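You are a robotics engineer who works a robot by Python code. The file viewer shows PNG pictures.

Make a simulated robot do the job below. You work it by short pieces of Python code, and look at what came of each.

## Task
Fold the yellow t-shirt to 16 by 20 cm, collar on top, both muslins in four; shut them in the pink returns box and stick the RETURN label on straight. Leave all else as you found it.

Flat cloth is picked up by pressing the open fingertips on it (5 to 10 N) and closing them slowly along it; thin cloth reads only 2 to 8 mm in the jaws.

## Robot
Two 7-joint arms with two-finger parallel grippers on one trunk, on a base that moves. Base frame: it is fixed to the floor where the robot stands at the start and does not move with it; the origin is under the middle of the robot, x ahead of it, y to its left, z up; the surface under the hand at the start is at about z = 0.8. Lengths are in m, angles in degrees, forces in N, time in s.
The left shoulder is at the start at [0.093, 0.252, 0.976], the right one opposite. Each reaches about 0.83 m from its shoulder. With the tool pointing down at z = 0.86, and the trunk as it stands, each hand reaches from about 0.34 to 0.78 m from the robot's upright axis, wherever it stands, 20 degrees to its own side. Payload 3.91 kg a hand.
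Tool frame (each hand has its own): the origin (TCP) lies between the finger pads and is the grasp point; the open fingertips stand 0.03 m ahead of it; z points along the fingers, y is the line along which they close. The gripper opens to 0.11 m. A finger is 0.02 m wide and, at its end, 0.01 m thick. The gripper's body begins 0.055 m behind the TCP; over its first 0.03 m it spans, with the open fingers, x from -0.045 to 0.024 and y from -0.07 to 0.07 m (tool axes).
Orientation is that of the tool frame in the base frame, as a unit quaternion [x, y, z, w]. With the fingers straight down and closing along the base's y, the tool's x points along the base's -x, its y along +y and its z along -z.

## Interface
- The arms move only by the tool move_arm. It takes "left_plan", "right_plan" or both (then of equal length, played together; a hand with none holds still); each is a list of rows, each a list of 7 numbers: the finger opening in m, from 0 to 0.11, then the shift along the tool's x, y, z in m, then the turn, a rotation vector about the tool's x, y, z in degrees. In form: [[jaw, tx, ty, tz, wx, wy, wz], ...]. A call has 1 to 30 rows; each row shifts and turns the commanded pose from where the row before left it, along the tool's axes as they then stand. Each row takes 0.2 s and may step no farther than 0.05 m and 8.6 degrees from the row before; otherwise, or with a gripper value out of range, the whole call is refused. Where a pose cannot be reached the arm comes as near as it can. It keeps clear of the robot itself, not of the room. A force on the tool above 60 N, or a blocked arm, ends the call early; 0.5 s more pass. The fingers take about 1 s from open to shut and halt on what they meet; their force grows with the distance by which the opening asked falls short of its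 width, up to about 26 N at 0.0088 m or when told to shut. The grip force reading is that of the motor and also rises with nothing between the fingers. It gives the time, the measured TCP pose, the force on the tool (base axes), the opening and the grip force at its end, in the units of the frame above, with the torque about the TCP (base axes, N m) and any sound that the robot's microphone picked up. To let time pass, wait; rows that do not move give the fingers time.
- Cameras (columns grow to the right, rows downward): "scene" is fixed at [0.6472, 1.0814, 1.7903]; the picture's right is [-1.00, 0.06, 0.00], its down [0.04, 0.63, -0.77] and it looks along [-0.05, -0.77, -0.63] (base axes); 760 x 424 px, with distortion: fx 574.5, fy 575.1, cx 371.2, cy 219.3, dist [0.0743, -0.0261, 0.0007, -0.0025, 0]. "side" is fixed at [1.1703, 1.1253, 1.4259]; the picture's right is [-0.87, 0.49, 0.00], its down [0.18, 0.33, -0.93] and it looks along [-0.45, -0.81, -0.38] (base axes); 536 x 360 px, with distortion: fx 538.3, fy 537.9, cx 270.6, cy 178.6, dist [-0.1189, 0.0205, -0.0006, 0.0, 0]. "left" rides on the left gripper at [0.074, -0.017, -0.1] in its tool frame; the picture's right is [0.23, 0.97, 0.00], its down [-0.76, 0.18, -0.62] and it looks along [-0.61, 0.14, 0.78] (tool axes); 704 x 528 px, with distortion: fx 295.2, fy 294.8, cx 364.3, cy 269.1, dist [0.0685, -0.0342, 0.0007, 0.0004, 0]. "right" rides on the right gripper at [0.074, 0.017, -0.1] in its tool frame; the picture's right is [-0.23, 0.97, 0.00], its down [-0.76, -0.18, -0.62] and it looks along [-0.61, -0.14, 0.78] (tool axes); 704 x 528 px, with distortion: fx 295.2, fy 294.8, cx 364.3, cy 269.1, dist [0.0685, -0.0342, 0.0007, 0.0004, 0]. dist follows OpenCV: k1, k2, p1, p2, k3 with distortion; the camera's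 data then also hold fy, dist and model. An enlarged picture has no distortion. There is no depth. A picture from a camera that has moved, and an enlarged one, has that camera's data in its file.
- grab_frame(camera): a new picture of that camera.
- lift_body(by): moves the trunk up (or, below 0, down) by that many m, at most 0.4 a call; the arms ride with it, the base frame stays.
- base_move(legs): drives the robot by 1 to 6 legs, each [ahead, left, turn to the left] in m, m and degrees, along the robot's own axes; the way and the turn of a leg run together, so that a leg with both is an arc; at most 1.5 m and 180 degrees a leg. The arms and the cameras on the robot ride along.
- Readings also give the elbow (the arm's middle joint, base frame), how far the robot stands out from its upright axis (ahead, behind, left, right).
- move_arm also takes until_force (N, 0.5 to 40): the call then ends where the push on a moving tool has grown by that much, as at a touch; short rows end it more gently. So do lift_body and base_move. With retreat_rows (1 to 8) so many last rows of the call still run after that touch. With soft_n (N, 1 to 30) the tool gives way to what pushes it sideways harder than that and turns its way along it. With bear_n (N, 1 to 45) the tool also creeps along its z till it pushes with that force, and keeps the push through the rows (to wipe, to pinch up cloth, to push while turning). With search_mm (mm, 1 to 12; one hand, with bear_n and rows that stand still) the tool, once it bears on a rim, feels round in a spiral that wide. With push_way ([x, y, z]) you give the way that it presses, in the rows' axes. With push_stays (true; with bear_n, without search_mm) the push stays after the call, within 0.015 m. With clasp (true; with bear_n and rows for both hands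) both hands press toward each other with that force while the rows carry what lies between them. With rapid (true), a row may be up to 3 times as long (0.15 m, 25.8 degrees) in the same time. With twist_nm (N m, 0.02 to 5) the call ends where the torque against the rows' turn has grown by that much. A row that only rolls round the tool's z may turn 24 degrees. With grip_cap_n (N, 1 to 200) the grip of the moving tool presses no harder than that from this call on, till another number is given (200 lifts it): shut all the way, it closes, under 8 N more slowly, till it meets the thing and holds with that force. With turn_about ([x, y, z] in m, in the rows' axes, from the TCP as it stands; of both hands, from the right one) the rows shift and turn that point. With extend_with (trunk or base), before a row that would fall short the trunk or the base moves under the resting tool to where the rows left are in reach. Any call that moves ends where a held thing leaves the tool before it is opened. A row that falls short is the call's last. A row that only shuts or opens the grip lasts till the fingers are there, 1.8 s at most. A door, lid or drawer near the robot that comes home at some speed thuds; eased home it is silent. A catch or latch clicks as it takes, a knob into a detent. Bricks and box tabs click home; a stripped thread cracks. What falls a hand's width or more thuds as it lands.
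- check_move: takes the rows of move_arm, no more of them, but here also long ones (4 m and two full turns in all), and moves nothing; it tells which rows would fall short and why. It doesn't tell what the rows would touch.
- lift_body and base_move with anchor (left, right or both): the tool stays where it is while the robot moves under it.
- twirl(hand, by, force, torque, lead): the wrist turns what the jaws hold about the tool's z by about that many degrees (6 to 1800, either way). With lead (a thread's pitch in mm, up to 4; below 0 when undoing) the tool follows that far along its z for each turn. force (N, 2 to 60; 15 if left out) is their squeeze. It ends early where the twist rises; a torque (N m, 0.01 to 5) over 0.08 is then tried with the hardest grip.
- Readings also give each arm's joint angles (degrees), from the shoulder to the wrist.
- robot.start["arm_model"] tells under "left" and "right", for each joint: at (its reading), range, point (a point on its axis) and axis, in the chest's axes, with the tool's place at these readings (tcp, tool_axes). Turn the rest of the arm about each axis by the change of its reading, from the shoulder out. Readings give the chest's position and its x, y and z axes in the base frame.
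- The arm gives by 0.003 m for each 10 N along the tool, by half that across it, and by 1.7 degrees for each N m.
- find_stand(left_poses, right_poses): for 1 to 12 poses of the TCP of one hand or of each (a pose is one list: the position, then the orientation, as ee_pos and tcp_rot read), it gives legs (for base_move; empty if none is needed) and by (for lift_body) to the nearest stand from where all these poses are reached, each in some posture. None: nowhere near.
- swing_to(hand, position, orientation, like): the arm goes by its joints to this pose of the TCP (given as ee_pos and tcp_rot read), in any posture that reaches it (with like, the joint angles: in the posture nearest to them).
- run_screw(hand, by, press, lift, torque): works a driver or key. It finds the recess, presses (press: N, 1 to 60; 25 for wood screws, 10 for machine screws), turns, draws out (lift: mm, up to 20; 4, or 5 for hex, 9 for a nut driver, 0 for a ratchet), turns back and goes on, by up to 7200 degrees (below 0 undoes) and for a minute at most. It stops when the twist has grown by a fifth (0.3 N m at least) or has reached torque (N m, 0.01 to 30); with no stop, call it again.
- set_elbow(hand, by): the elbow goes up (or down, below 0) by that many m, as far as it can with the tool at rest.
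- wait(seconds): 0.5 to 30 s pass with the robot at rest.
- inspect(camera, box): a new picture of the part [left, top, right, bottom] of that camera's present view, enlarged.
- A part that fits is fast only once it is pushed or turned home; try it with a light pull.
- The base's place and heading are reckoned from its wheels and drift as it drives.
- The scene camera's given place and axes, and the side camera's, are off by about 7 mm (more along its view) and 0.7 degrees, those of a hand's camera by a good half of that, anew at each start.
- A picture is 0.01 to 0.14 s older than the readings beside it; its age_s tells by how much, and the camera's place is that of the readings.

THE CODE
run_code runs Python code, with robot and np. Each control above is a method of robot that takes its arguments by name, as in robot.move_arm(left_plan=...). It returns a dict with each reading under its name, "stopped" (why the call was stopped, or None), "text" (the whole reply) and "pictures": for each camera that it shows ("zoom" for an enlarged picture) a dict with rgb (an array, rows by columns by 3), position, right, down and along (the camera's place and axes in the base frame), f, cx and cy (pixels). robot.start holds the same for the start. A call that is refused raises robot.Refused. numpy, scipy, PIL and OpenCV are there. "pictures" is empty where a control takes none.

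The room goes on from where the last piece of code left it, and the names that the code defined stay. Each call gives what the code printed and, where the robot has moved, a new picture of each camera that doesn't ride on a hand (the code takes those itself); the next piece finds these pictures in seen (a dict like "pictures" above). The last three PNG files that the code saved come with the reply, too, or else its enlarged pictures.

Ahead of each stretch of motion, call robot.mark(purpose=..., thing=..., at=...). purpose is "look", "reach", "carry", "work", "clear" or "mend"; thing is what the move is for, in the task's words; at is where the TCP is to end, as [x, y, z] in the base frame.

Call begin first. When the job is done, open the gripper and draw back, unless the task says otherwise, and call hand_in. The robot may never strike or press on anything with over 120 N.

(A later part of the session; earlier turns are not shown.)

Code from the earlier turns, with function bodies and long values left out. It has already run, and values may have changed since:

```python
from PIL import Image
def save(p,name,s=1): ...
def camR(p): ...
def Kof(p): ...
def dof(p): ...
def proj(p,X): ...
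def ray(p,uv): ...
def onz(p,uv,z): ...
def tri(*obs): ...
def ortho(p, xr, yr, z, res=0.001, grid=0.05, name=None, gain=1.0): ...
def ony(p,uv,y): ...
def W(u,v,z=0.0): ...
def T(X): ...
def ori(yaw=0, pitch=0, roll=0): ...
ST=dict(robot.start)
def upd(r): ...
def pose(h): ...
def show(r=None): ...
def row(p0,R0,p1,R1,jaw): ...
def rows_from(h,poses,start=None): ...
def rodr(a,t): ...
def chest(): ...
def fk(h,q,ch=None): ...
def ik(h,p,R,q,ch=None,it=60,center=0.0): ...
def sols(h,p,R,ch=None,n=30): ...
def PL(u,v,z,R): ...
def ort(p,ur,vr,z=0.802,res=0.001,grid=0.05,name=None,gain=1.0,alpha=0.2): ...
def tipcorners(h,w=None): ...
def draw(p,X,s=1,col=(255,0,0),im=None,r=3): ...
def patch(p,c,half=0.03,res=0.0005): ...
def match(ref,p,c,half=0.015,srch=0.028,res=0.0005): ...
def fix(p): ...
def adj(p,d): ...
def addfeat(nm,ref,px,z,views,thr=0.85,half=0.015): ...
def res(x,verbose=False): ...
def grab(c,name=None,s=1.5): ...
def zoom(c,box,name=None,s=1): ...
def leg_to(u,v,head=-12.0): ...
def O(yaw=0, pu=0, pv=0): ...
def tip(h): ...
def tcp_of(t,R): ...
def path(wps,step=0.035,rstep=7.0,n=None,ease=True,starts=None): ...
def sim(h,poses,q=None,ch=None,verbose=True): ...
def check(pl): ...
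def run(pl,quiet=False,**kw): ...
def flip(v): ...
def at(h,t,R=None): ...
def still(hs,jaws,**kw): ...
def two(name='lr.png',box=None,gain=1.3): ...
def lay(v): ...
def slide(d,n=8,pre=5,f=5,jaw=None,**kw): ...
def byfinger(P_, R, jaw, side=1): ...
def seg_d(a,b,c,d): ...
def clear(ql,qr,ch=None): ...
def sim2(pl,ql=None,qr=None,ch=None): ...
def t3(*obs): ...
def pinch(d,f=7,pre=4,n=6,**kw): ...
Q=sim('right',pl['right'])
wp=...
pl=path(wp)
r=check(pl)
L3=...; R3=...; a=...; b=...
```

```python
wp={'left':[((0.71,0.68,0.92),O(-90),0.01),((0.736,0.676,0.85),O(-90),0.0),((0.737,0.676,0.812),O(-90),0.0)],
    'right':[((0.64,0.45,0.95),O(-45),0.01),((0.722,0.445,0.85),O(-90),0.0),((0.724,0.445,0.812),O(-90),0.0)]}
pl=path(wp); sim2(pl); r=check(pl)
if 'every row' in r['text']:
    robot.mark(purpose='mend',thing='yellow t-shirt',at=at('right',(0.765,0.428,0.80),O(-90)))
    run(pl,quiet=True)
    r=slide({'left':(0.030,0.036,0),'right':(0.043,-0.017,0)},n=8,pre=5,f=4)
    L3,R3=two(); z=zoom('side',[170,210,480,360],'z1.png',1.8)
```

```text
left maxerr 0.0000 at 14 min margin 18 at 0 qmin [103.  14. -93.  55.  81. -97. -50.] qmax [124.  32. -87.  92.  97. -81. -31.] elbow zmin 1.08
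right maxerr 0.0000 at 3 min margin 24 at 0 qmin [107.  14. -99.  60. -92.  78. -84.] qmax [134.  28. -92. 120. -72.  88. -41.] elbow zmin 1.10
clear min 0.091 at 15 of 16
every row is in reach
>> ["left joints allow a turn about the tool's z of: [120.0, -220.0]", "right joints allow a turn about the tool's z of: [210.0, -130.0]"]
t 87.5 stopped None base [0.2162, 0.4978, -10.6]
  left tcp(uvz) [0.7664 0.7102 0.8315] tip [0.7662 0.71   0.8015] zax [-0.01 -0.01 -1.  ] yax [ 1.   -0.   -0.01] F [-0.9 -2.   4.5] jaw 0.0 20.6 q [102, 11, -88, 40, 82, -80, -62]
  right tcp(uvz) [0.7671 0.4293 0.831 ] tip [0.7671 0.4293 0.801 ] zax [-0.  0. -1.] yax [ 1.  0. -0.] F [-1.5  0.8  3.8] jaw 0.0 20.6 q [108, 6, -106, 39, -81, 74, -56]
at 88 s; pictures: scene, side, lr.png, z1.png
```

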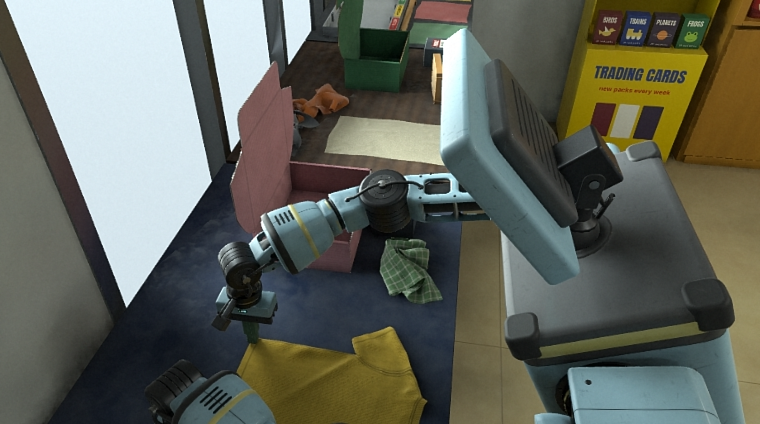

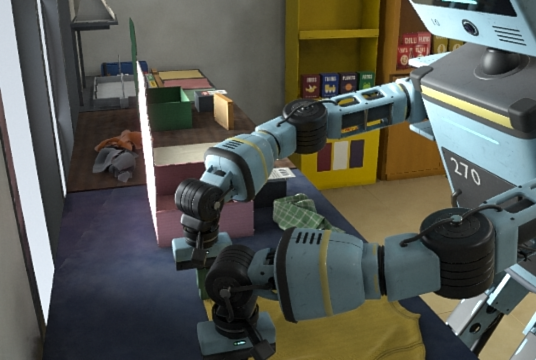

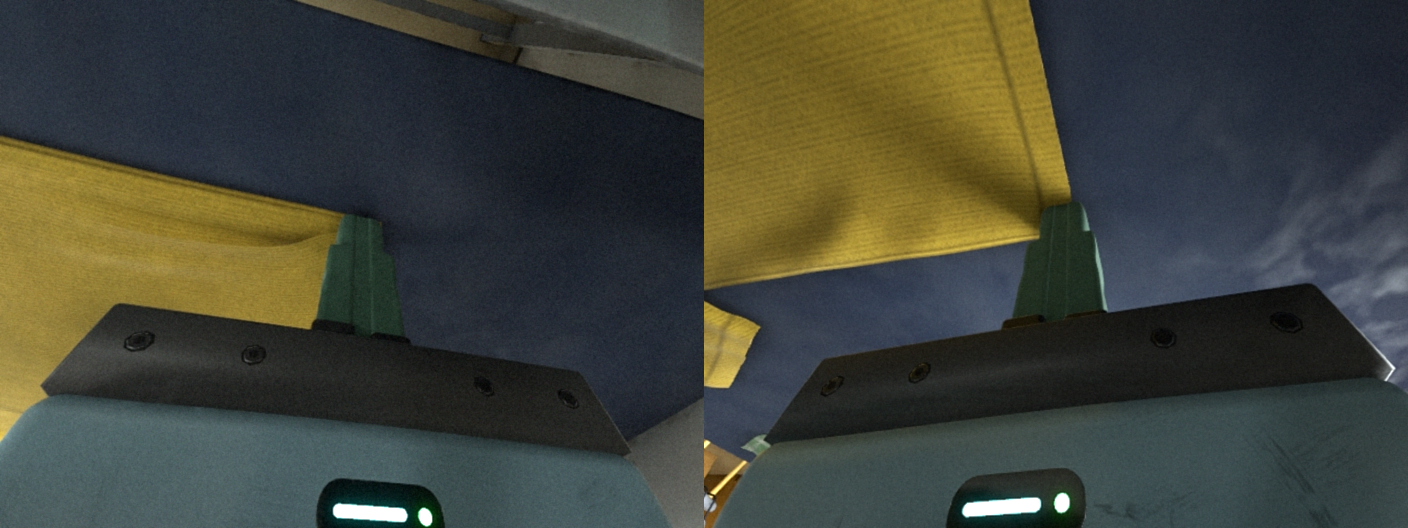

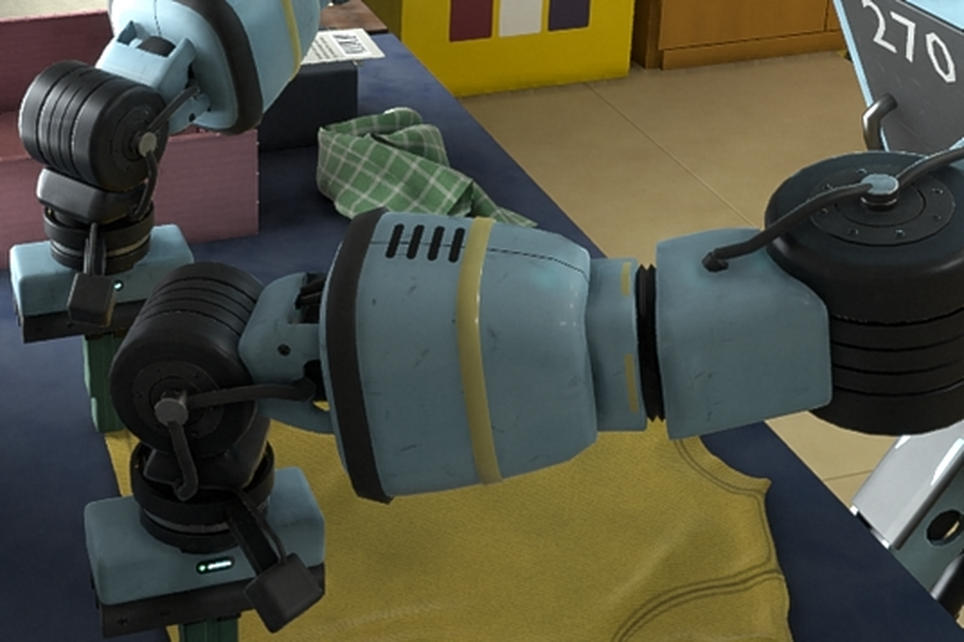

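```python
wp={'left':[((0.763,0.709,0.84),O(-90),0.0),((0.68,0.69,0.96),O(-85),0.02),((0.56,0.66,1.03),O(-75,0,-5),0.03)],
    'right':[((0.766,0.429,0.825),O(-90),0.0),((0.757,0.425,0.85),O(-90),0.02),((0.75,0.422,0.86),O(-90),0.03)]}
pl=path(wp); r=check(pl)
robot.mark(purpose='reach',thing='yellow t-shirt',at=[float(x) for x in pl['left'][-1][0]])
run(pl); L3,R3=two()
a=ort(L3,(0.32,0.82),(0.28,0.85),0.804,0.0007,0.05,gain=1.3); b=ort(R3,(0.5,0.82),(0.3,0.6),0.804,0.00045,0.02,gain=1.3)
def hcat(ims,name):
    H=max(i.shape[0] for i in ims); Image.fromarray(np.hstack([np.pad(i,((0,H-i.shape[0]),(0,0),(0,0))) for i in ims])).save(name)
hcat([a,b],'o1.png')
```

```text
every row is in reach
>> ["left joints allow a turn about the tool's z of: [170.0, -170.0]", "right joints allow a turn about the tool's z of: [220.0, -120.0]"]
t 90.2 stopped None base [0.2162, 0.4979, -10.6]
  left tcp(uvz) [0.559  0.6631 1.0577] tip [0.5591 0.6606 1.0278] zax [ 0.   -0.08 -1.  ] yax [ 0.97  0.26 -0.02] F [-0.1  0.1  0.2] jaw 0.0299 0.1 q [118, 35, -77, 109, 98, -99, 0]
  right tcp(uvz) [0.7502 0.4212 0.8884] tip [0.7504 0.4211 0.8584] zax [ 0.01 -0.   -1.  ] yax [ 1.   -0.01  0.01] F [ 0.1 -0.3  0.1] jaw 0.0299 0.0 q [115, 14, -106, 56, -81, 77, -47]
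at 90 s; pictures: scene, side, lr.png, o1.png
```

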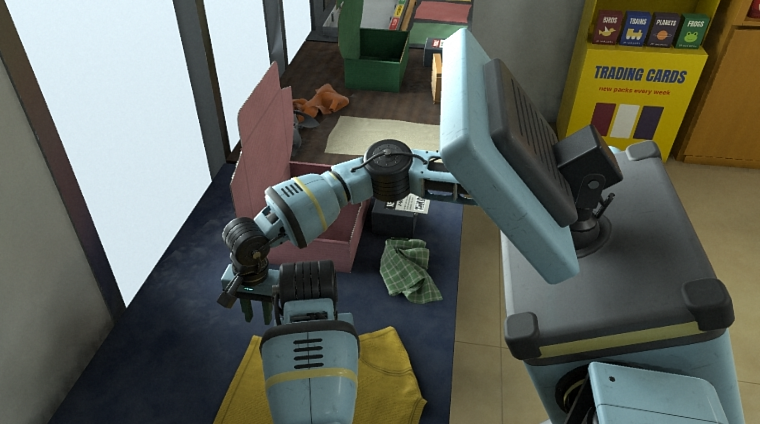

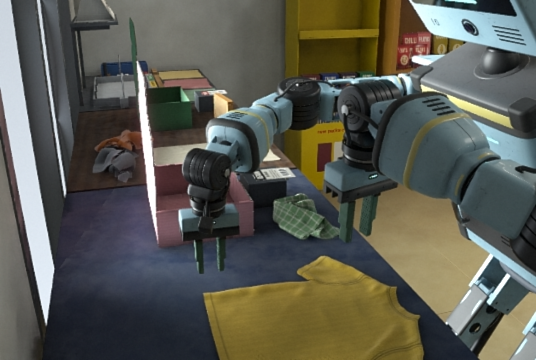

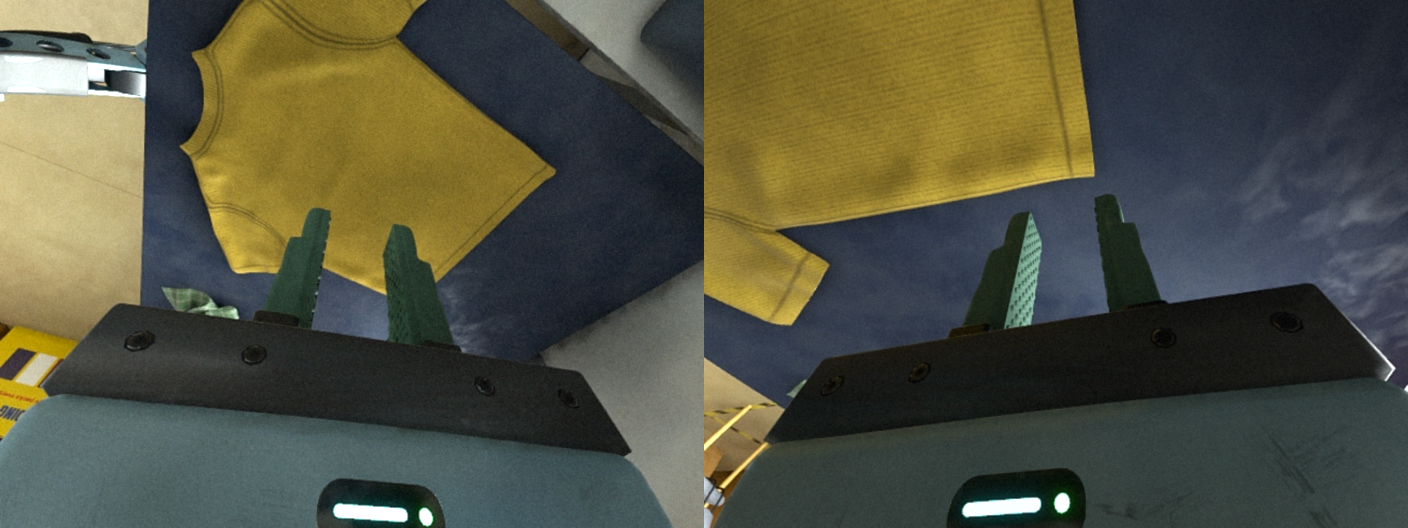

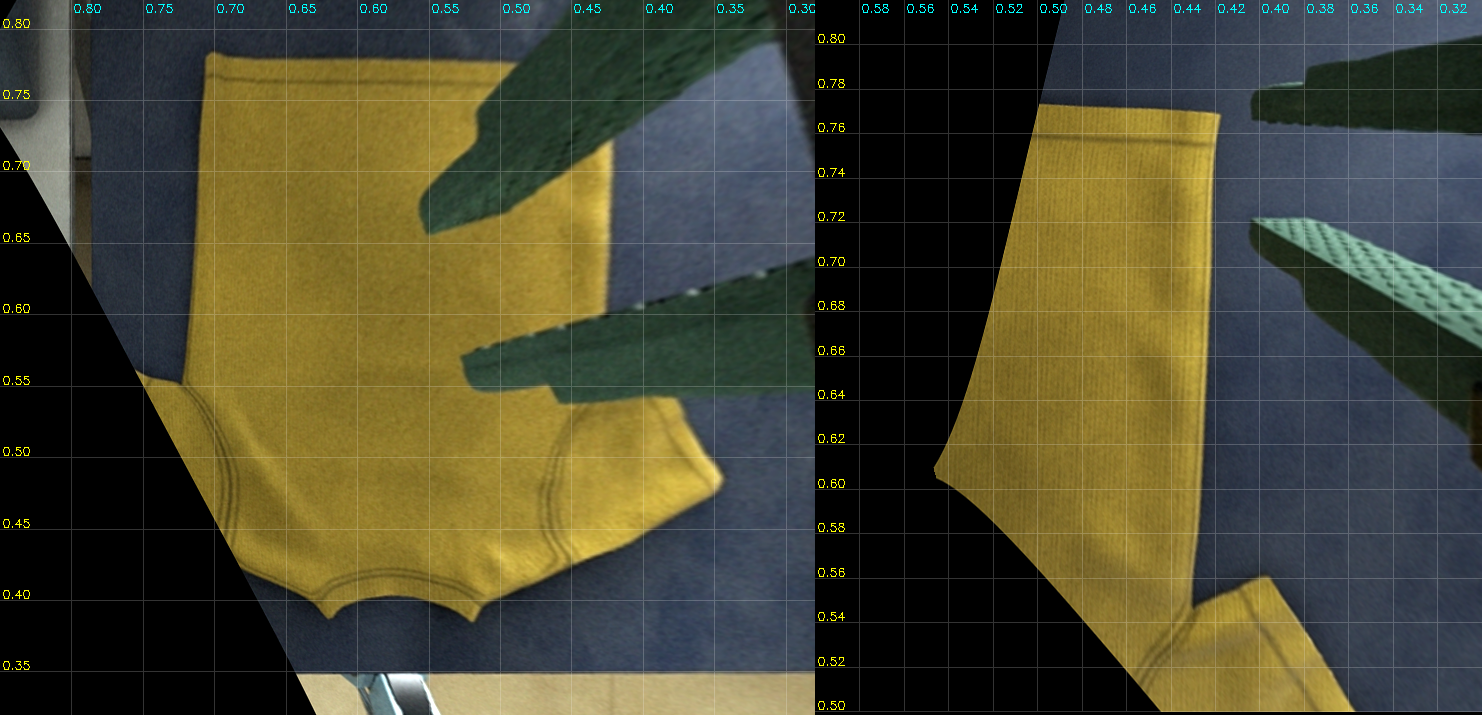

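```python
def OL(yaw,lean):  # lean about the closing axis; lean>0: fingers point away from the camera side (-x tool)
    return O(yaw,lean*np.cos(np.radians(yaw)),lean*np.sin(np.radians(yaw)))
RL=OL(-56,25)
wp={'left':[((0.52,0.48,0.95),OL(-62,18),0.03),((0.497,0.372,0.875),RL,0.03),((0.499,0.368,0.85),RL,0.03)],
    'right':[((0.748,0.423,0.85),O(-90),0.03),((0.745,0.424,0.83),O(-90),0.03),((0.745,0.424,0.815),O(-90),0.03)]}
pl=path(wp); sim2(pl); r=check(pl)
if 'every row' in r['text']:
    robot.mark(purpose='reach',thing='yellow t-shirt',at=[float(x) for x in pl['left'][-1][0]])
    run(pl); L3,R3=two()
    a=ort(L3,(0.42,0.60),(0.30,0.48),0.804,0.0003,0.02,gain=1.3); b=ort(R3,(0.62,0.80),(0.36,0.54),0.804,0.0003,0.02,gain=1.3)
    hcat([a,b],'o1.png')
```

```text
left maxerr 0.0000 at 10 min margin 21 at 11 qmin [101.  -2. -95. 101.  56. -94.   2.] qmax [122.  34. -81. 113. 100. -71.  51.] elbow zmin 1.07
right maxerr 0.0000 at 2 min margin 34 at 5 qmin [ 106.   13. -102.   54.  -93.   78.  -47.] qmax [114.  14. -96.  56. -84.  81. -46.] elbow zmin 1.10
clear min 0.079 at 11 of 12
every row is in reach
>> ["left joints allow a turn about the tool's z of: [190.0, -160.0]", "right joints allow a turn about the tool's z of: [220.0, -120.0]"]
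t 93.1 stopped None base [0.2162, 0.4978, -10.6]
  left tcp(uvz) [0.4924 0.3779 0.8768] tip [0.4994 0.3674 0.8496] zax [ 0.23 -0.35 -0.91] yax [0.83 0.55 0.  ] F [ 0.1 -0.1  0.1] jaw 0.0299 0.1 q [99, -2, -94, 101, 55, -73, 48]
  right tcp(uvz) [0.745  0.4237 0.8447] tip [0.7449 0.4239 0.8147] zax [-0.    0.01 -1.  ] yax [ 1.  0. -0.] F [-0.1 -0.2  0.2] jaw 0.0299 0.0 q [111, 12, -106, 54, -83, 73, -48]
at 93 s; pictures: scene, side, lr.png, o1.png
```

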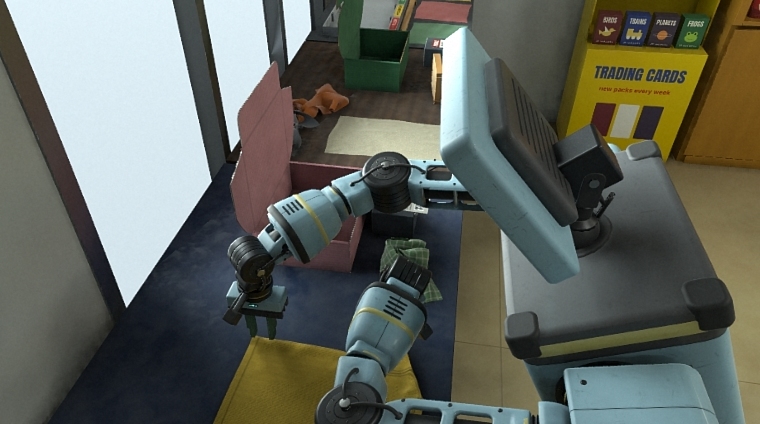

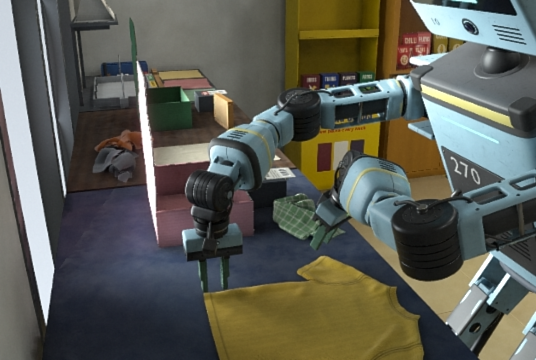

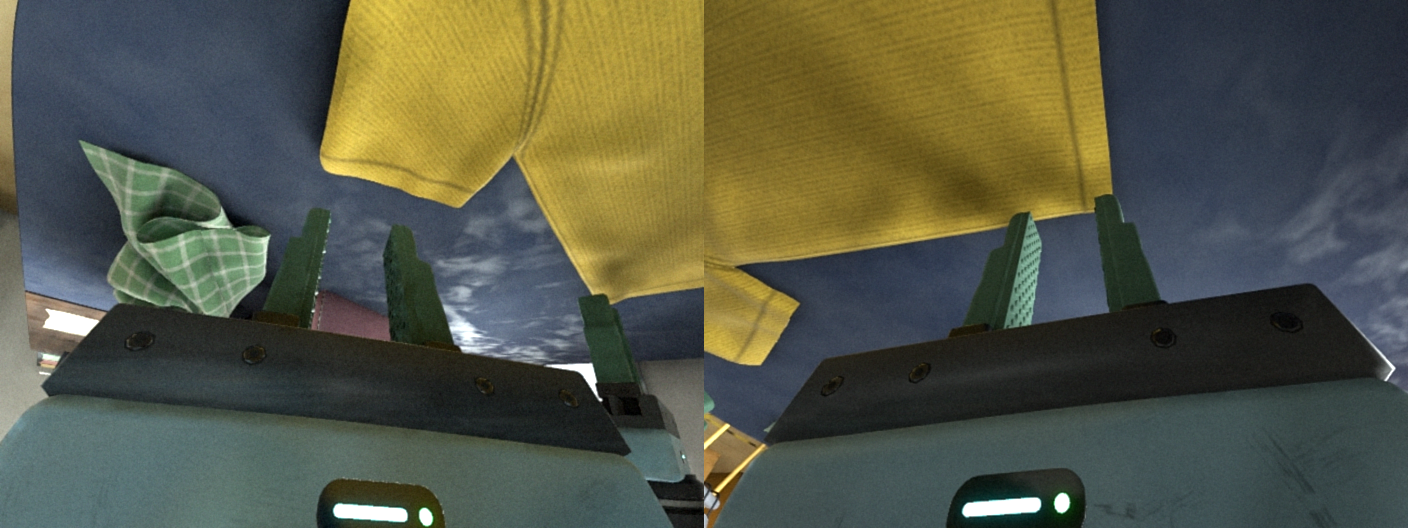

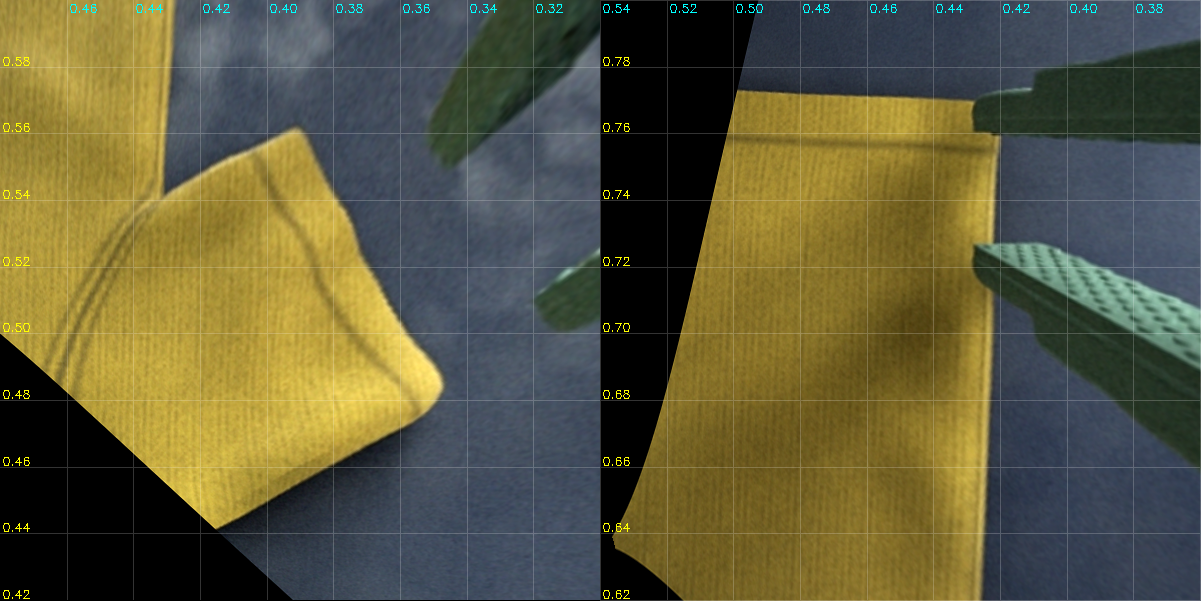

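```python
robot.mark(purpose='work',thing='yellow t-shirt',at=at('left',(0.499,0.367,0.804)))
pl=path({'left':[((0.497,0.371,0.812),None,0.03)],'right':[((0.745,0.425,0.808),None,0.03)]},step=0.016); run(pl,quiet=True)
r=pinch({'left':(0.002,0.0015,0),'right':(-0.006,0,0)},f=7,pre=5)
L3,R3=two(); _=two('lrz.png',[270,130,450,265])
```

```text
>> ["left joints allow a turn about the tool's z of: [150.0, -160.0]", "right joints allow a turn about the tool's z of: [220.0, -120.0]"]
t 112.3 stopped None base [0.2162, 0.4978, -10.6]
  left tcp(uvz) [0.4941 0.3774 0.8308] tip [0.5013 0.3668 0.8037] zax [ 0.24 -0.35 -0.9 ] yax [0.83 0.55 0.  ] F [-1.   1.4  8.9] jaw 0.0042 4.4 q [95, -2, -98, 97, 50, -68, 48]
  right tcp(uvz) [0.7393 0.4254 0.8309] tip [0.7394 0.4256 0.8009] zax [ 0.    0.01 -1.  ] yax [1. 0. 0.] F [1.1 0.2 6. ] jaw 0.0031 26.0 q [110, 13, -107, 55, -84, 72, -47]
at 112 s; pictures: scene, side, lr.png, lrz.png
```

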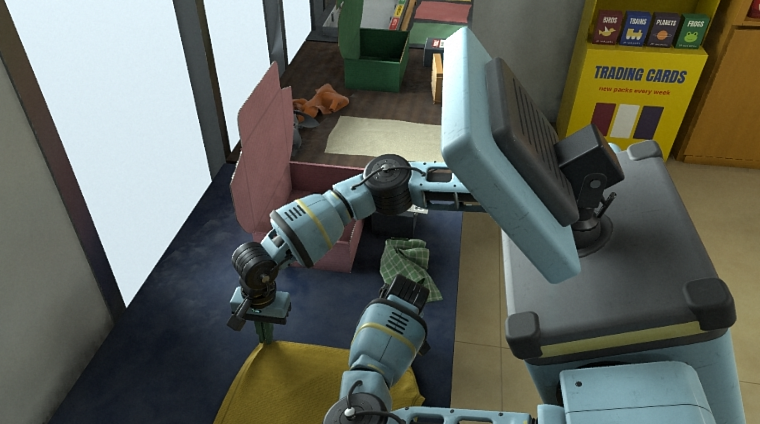

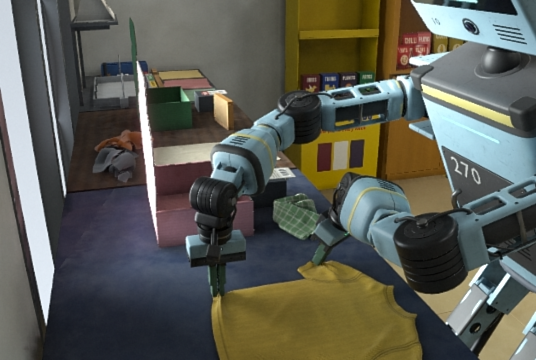

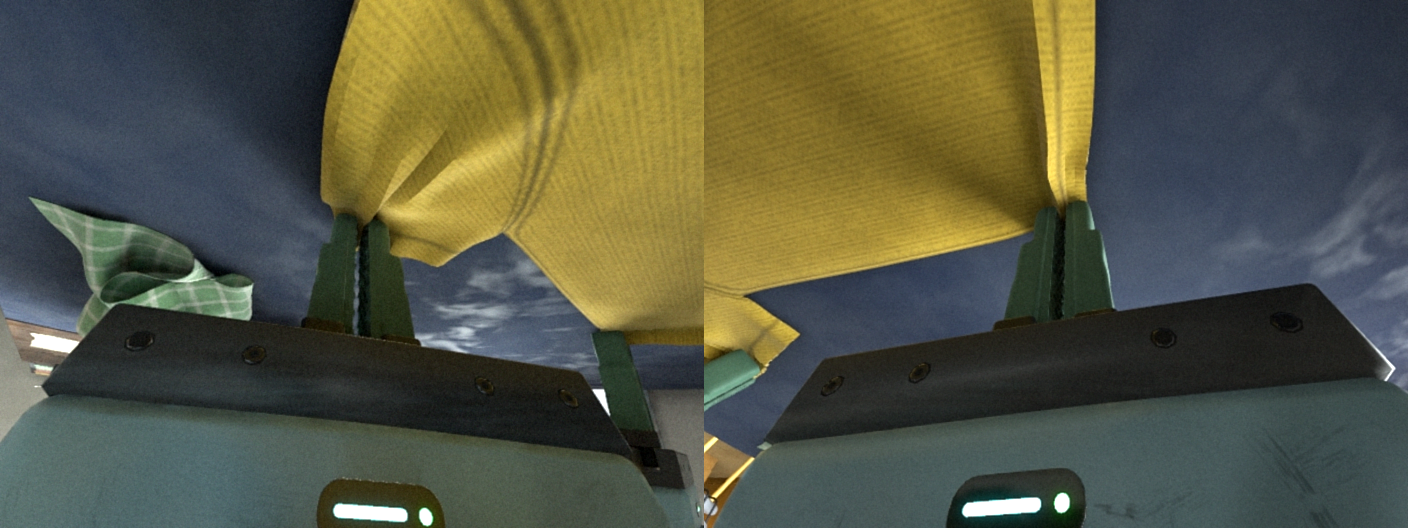

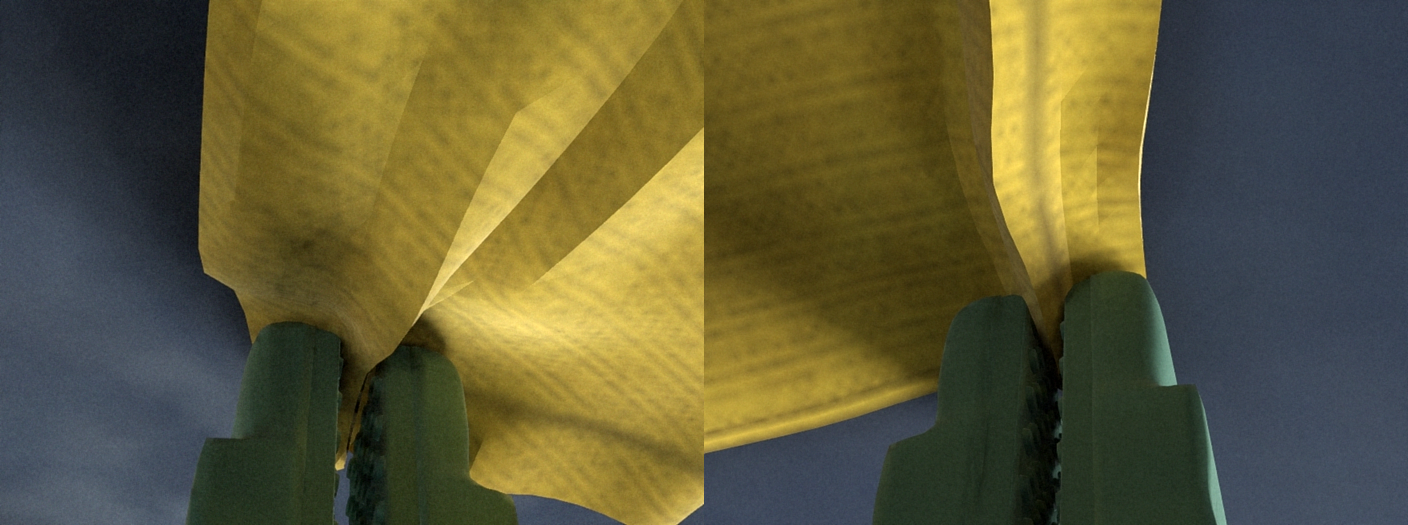

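```python
wp={'right':[((0.741,0.438,0.832),O(-90,5,0),0),((0.744,0.472,0.852),O(-90,12,-8),0),((0.746,0.502,0.842),O(-90,20,-16),0),((0.748,0.514,0.824),O(-90,22,-22),0)],
    'left':[((0.50,0.392,0.85),O(-62,10,-18),0),((0.50,0.47,0.90),O(-88,3,-20),0),((0.50,0.55,0.878),O(-110,-6,-26),0),((0.50,0.59,0.828),O(-120,-10,-30),0)]}
pl=path(wp,step=0.02); sim2(pl); r=check(pl)
if 'every row' in r['text']:
    robot.mark(purpose='work',thing='yellow t-shirt',at=[float(x) for x in pl['left'][-1][0]])
    run(pl); L3,R3=two(); z=zoom('side',[170,230,480,360],'z1.png',1.8); S_=grab('scene')
    hcat([ort(p,(0.35,0.82),(0.40,0.76),0.808,0.0008,0.02,gain=1.3) for p in (L3,R3,S_)],'o1.png')
```

```text
left maxerr 0.0000 at 4 min margin 21 at 0 qmin [ 88.  -2. -95.  98.  51. -75. -55.] qmax [105.  39. -81. 116.  88. -65.  45.] elbow zmin 1.03
right maxerr 0.0000 at 2 min margin 17 at 16 qmin [ 108.   -6. -108.   53. -115.   73.  -45.] qmax [112.  15. -99.  64. -88.  83. -22.] elbow zmin 1.10
clear min 0.037 at 12 of 17
every row is in reach
>> ["left joints allow a turn about the tool's z of: [110.0, -220.0]", "right joints allow a turn about the tool's z of: [200.0, -150.0]"]
t 116.1 stopped None base [0.2162, 0.4979, -10.6]
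  left tcp(uvz) [0.5056 0.606  0.8499] tip [0.5005 0.591  0.8244] zax [-0.17 -0.5  -0.85] yax [ 0.88 -0.47  0.1 ] F [-0.3 -0.3 -0.4] jaw 0.0036 3.8 q [94, 40, -89, 112, 91, -60, -55]
  right tcp(uvz) [0.7363 0.5251 0.8445] tip [0.7471 0.5141 0.8188] zax [ 0.36 -0.37 -0.86] yax [0.93 0.08 0.36] F [-0.5 -0.1  0.7] jaw 0.0031 26.1 q [113, -8, -120, 53, -104, 77, -21]
at 117 s; pictures: scene, side, lr.png, z1.png, o1.png
```

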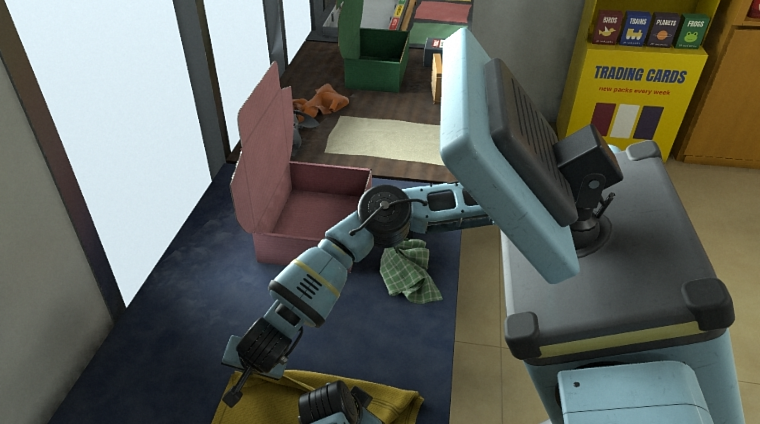

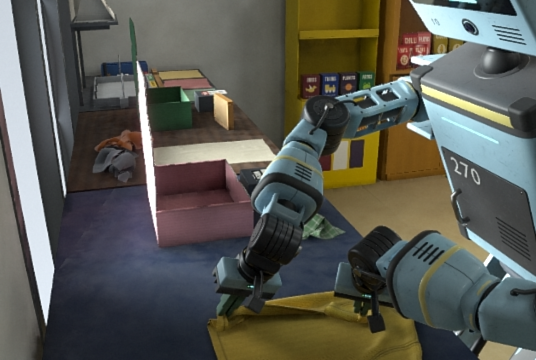

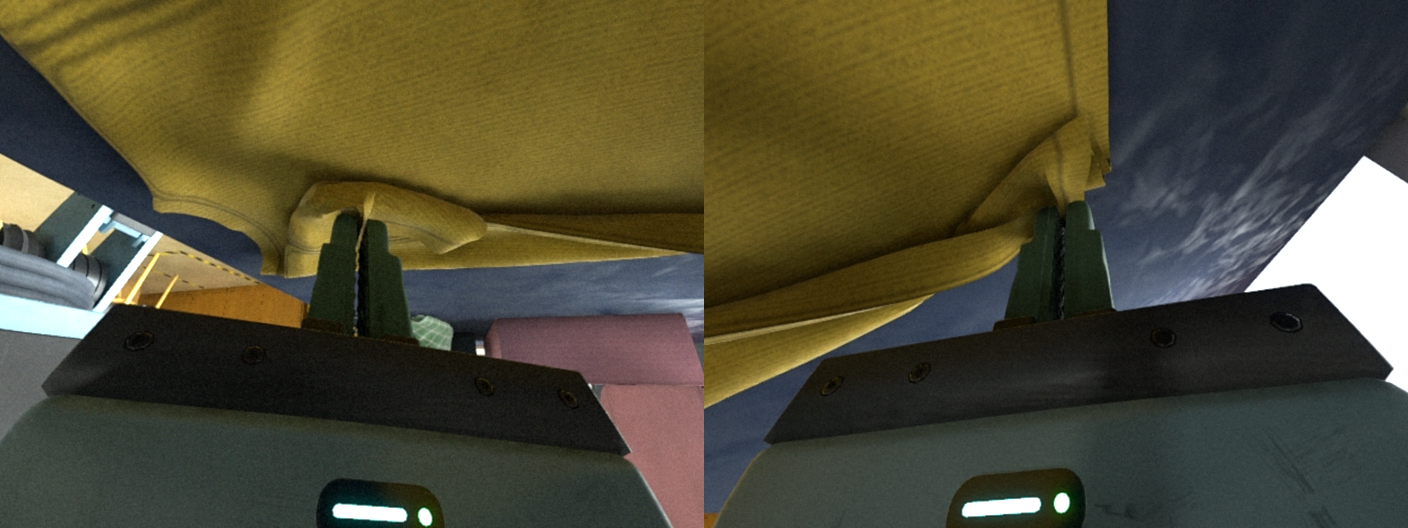

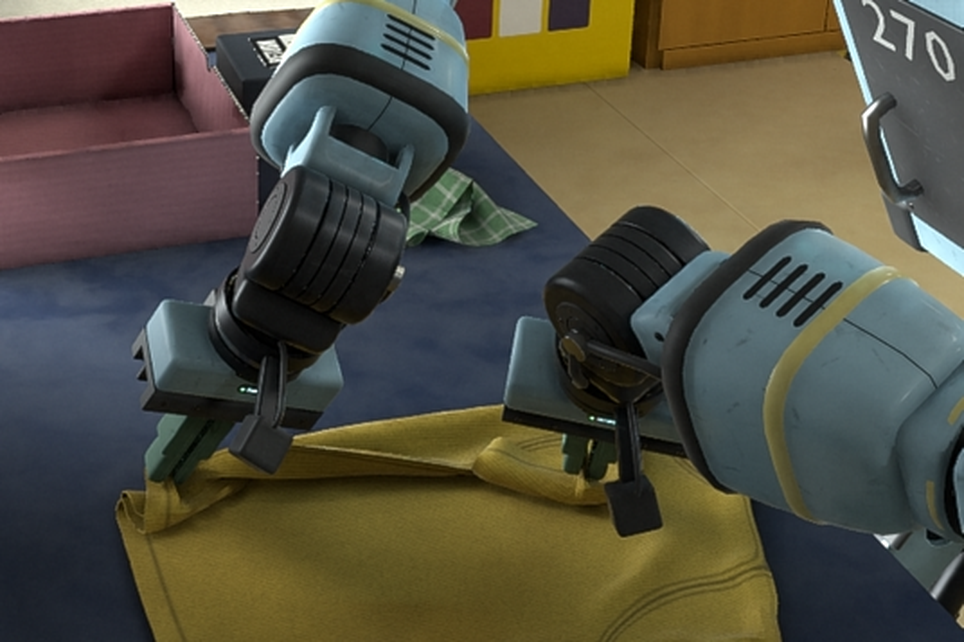

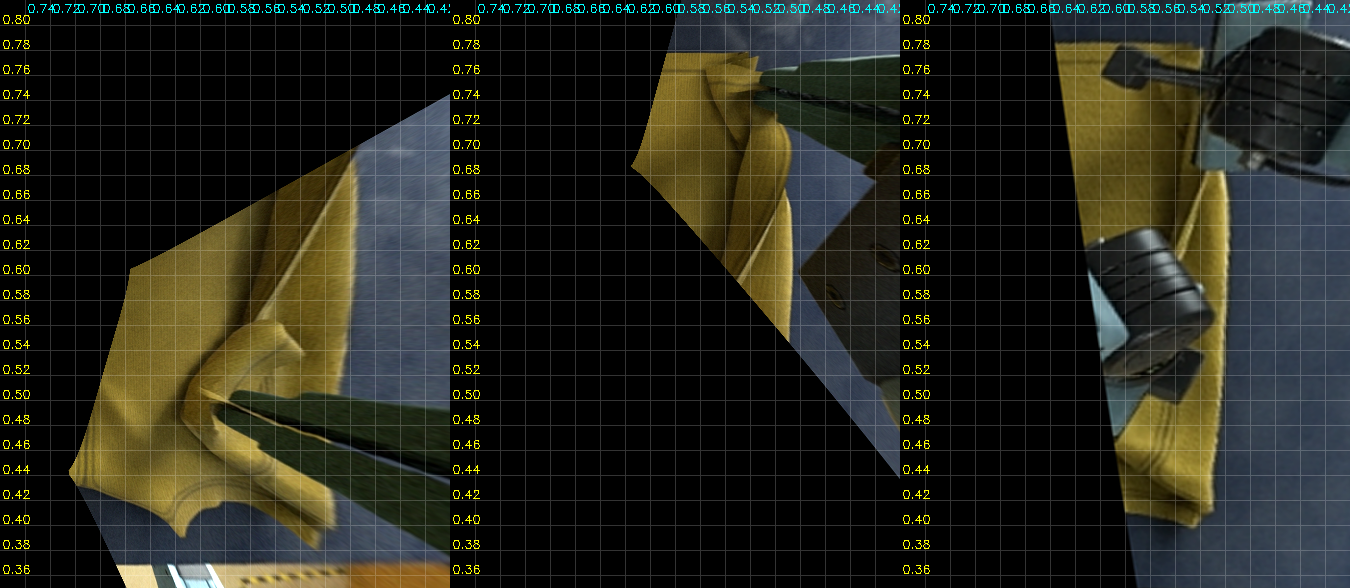

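```python
z1=zoom('side',[195,280,345,360],'z1.png',2)
zl=zoom('left',[240,140,560,320]); zr=zoom('right',[190,90,430,270]); hcat([np.clip(p['rgb']*1.5,0,255).astype(np.uint8) for p in(zl,zr)],'z2.png')
z3=zoom('scene',[205,355,435,424],'z3.png',1.8)
```

```text
at 117 s; pictures: z1.png, z2.png, z3.png
```

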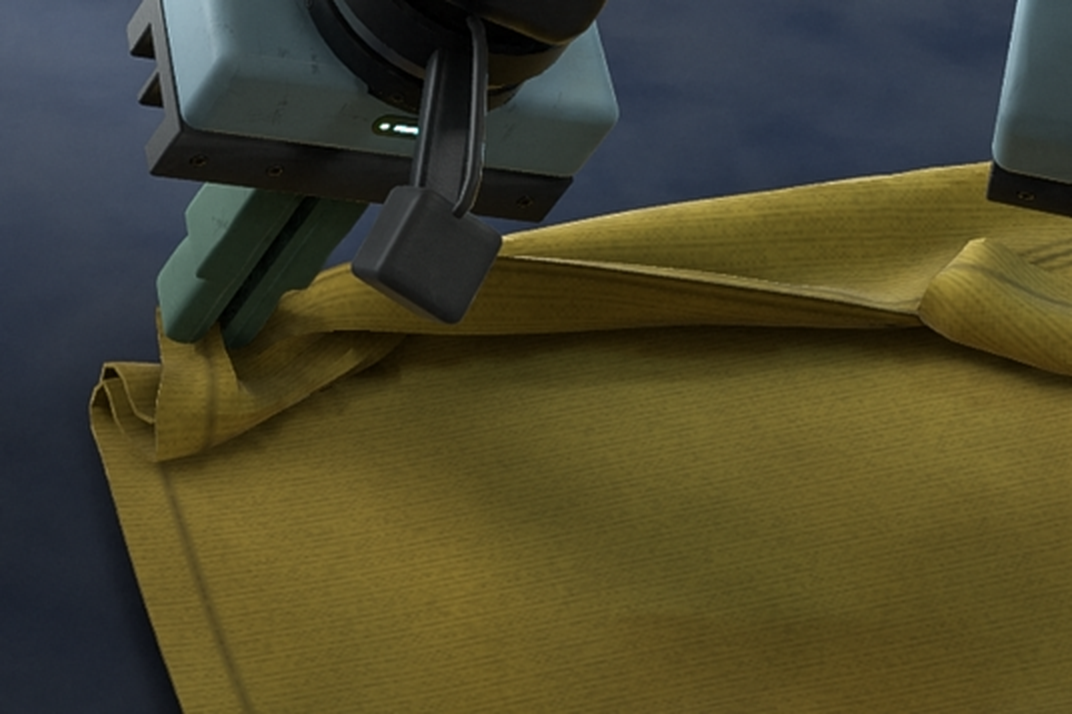

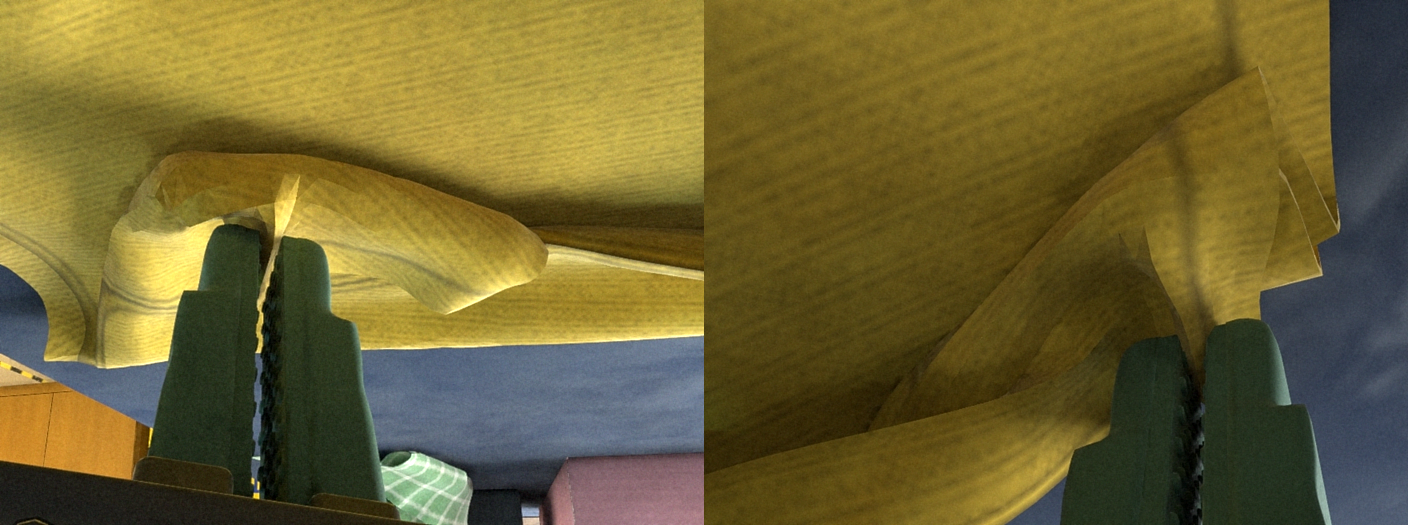

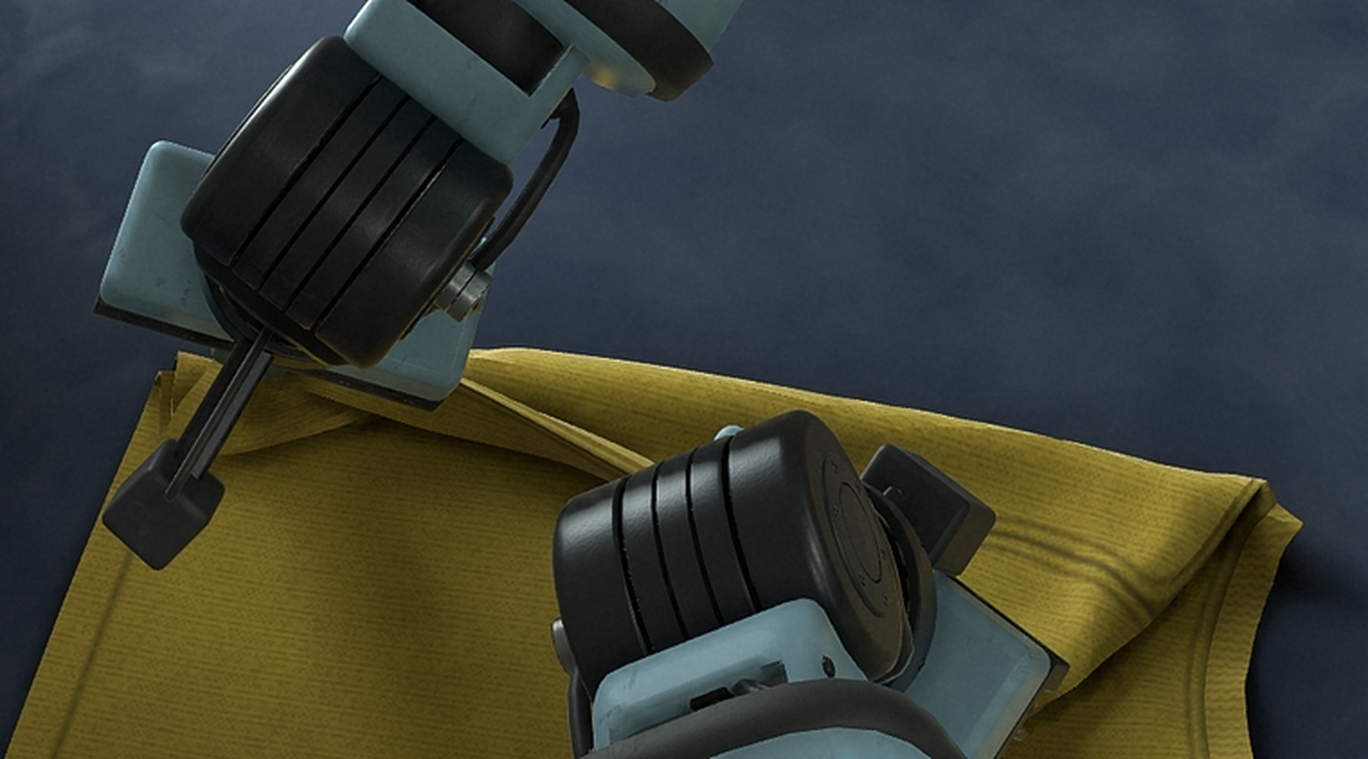

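```python
wp={'right':[((0.746,0.497,0.842),O(-90,18,-14),0),((0.744,0.465,0.846),O(-90,12,-6),0),((0.742,0.437,0.826),O(-90,8,0),0),((0.742,0.423,0.808),O(-90,5,0),0)],
    'left':[((0.50,0.555,0.865),O(-110,-6,-26),0),((0.50,0.48,0.885),O(-90,3,-22),0),((0.50,0.41,0.865),O(-70,8,-20),0),((0.501,0.375,0.835),O(-60,12,-20),0)]}
pl=path(wp,step=0.022); r=check(pl)
if 'every row' in r['text']:
    robot.mark(purpose='mend',thing='yellow t-shirt',at=[float(x) for x in pl['right'][-1][0]])
    run(pl,quiet=True)
    pl=path({'right':[((0.742,0.423,0.811),None,0.03),((0.745,0.423,0.845),O(-110,8,0),0.03),((0.752,0.425,0.86),O(-180,15,0),0.03)]},rstep=8)
    pl['right']=[(*pose('right'),0.02)]+pl['right']; check(pl); run(pl)
    L3,R3=two(); S_=grab('scene'); D_=grab('side')
    hcat([ort(p,(0.35,0.82),(0.33,0.76),0.804,0.0008,0.05,gain=1.3) for p in (D_,R3,S_)],'o1.png')
```

```text
every row is in reach
>> ["left joints allow a turn about the tool's z of: [210.0, -160.0]", "right joints allow a turn about the tool's z of: [210.0, -130.0]"]
every row is in reach
>> ["right joints allow a turn about the tool's z of: [110.0, -230.0]"]
t 123.7 stopped None base [0.2162, 0.4979, -10.6]
  left tcp(uvz) [0.494  0.3852 0.8627] tip [0.5001 0.375  0.8352] zax [ 0.2  -0.34 -0.92] yax [0.87 0.5  0.01] F [0.2 0.  0.3] jaw 0.0034 3.4 q [98, -1, -94, 100, 56, -72, 42]
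  right tcp(uvz) [0.7441 0.4248 0.8883] tip [0.7521 0.4249 0.8594] zax [ 0.26  0.   -0.96] yax [-0. -1. -0.] F [0.  0.  0.1] jaw 0.0299 0.0 q [118, 21, -109, 76, -97, 65, 60]
at 124 s; pictures: scene, side, lr.png, o1.png
```

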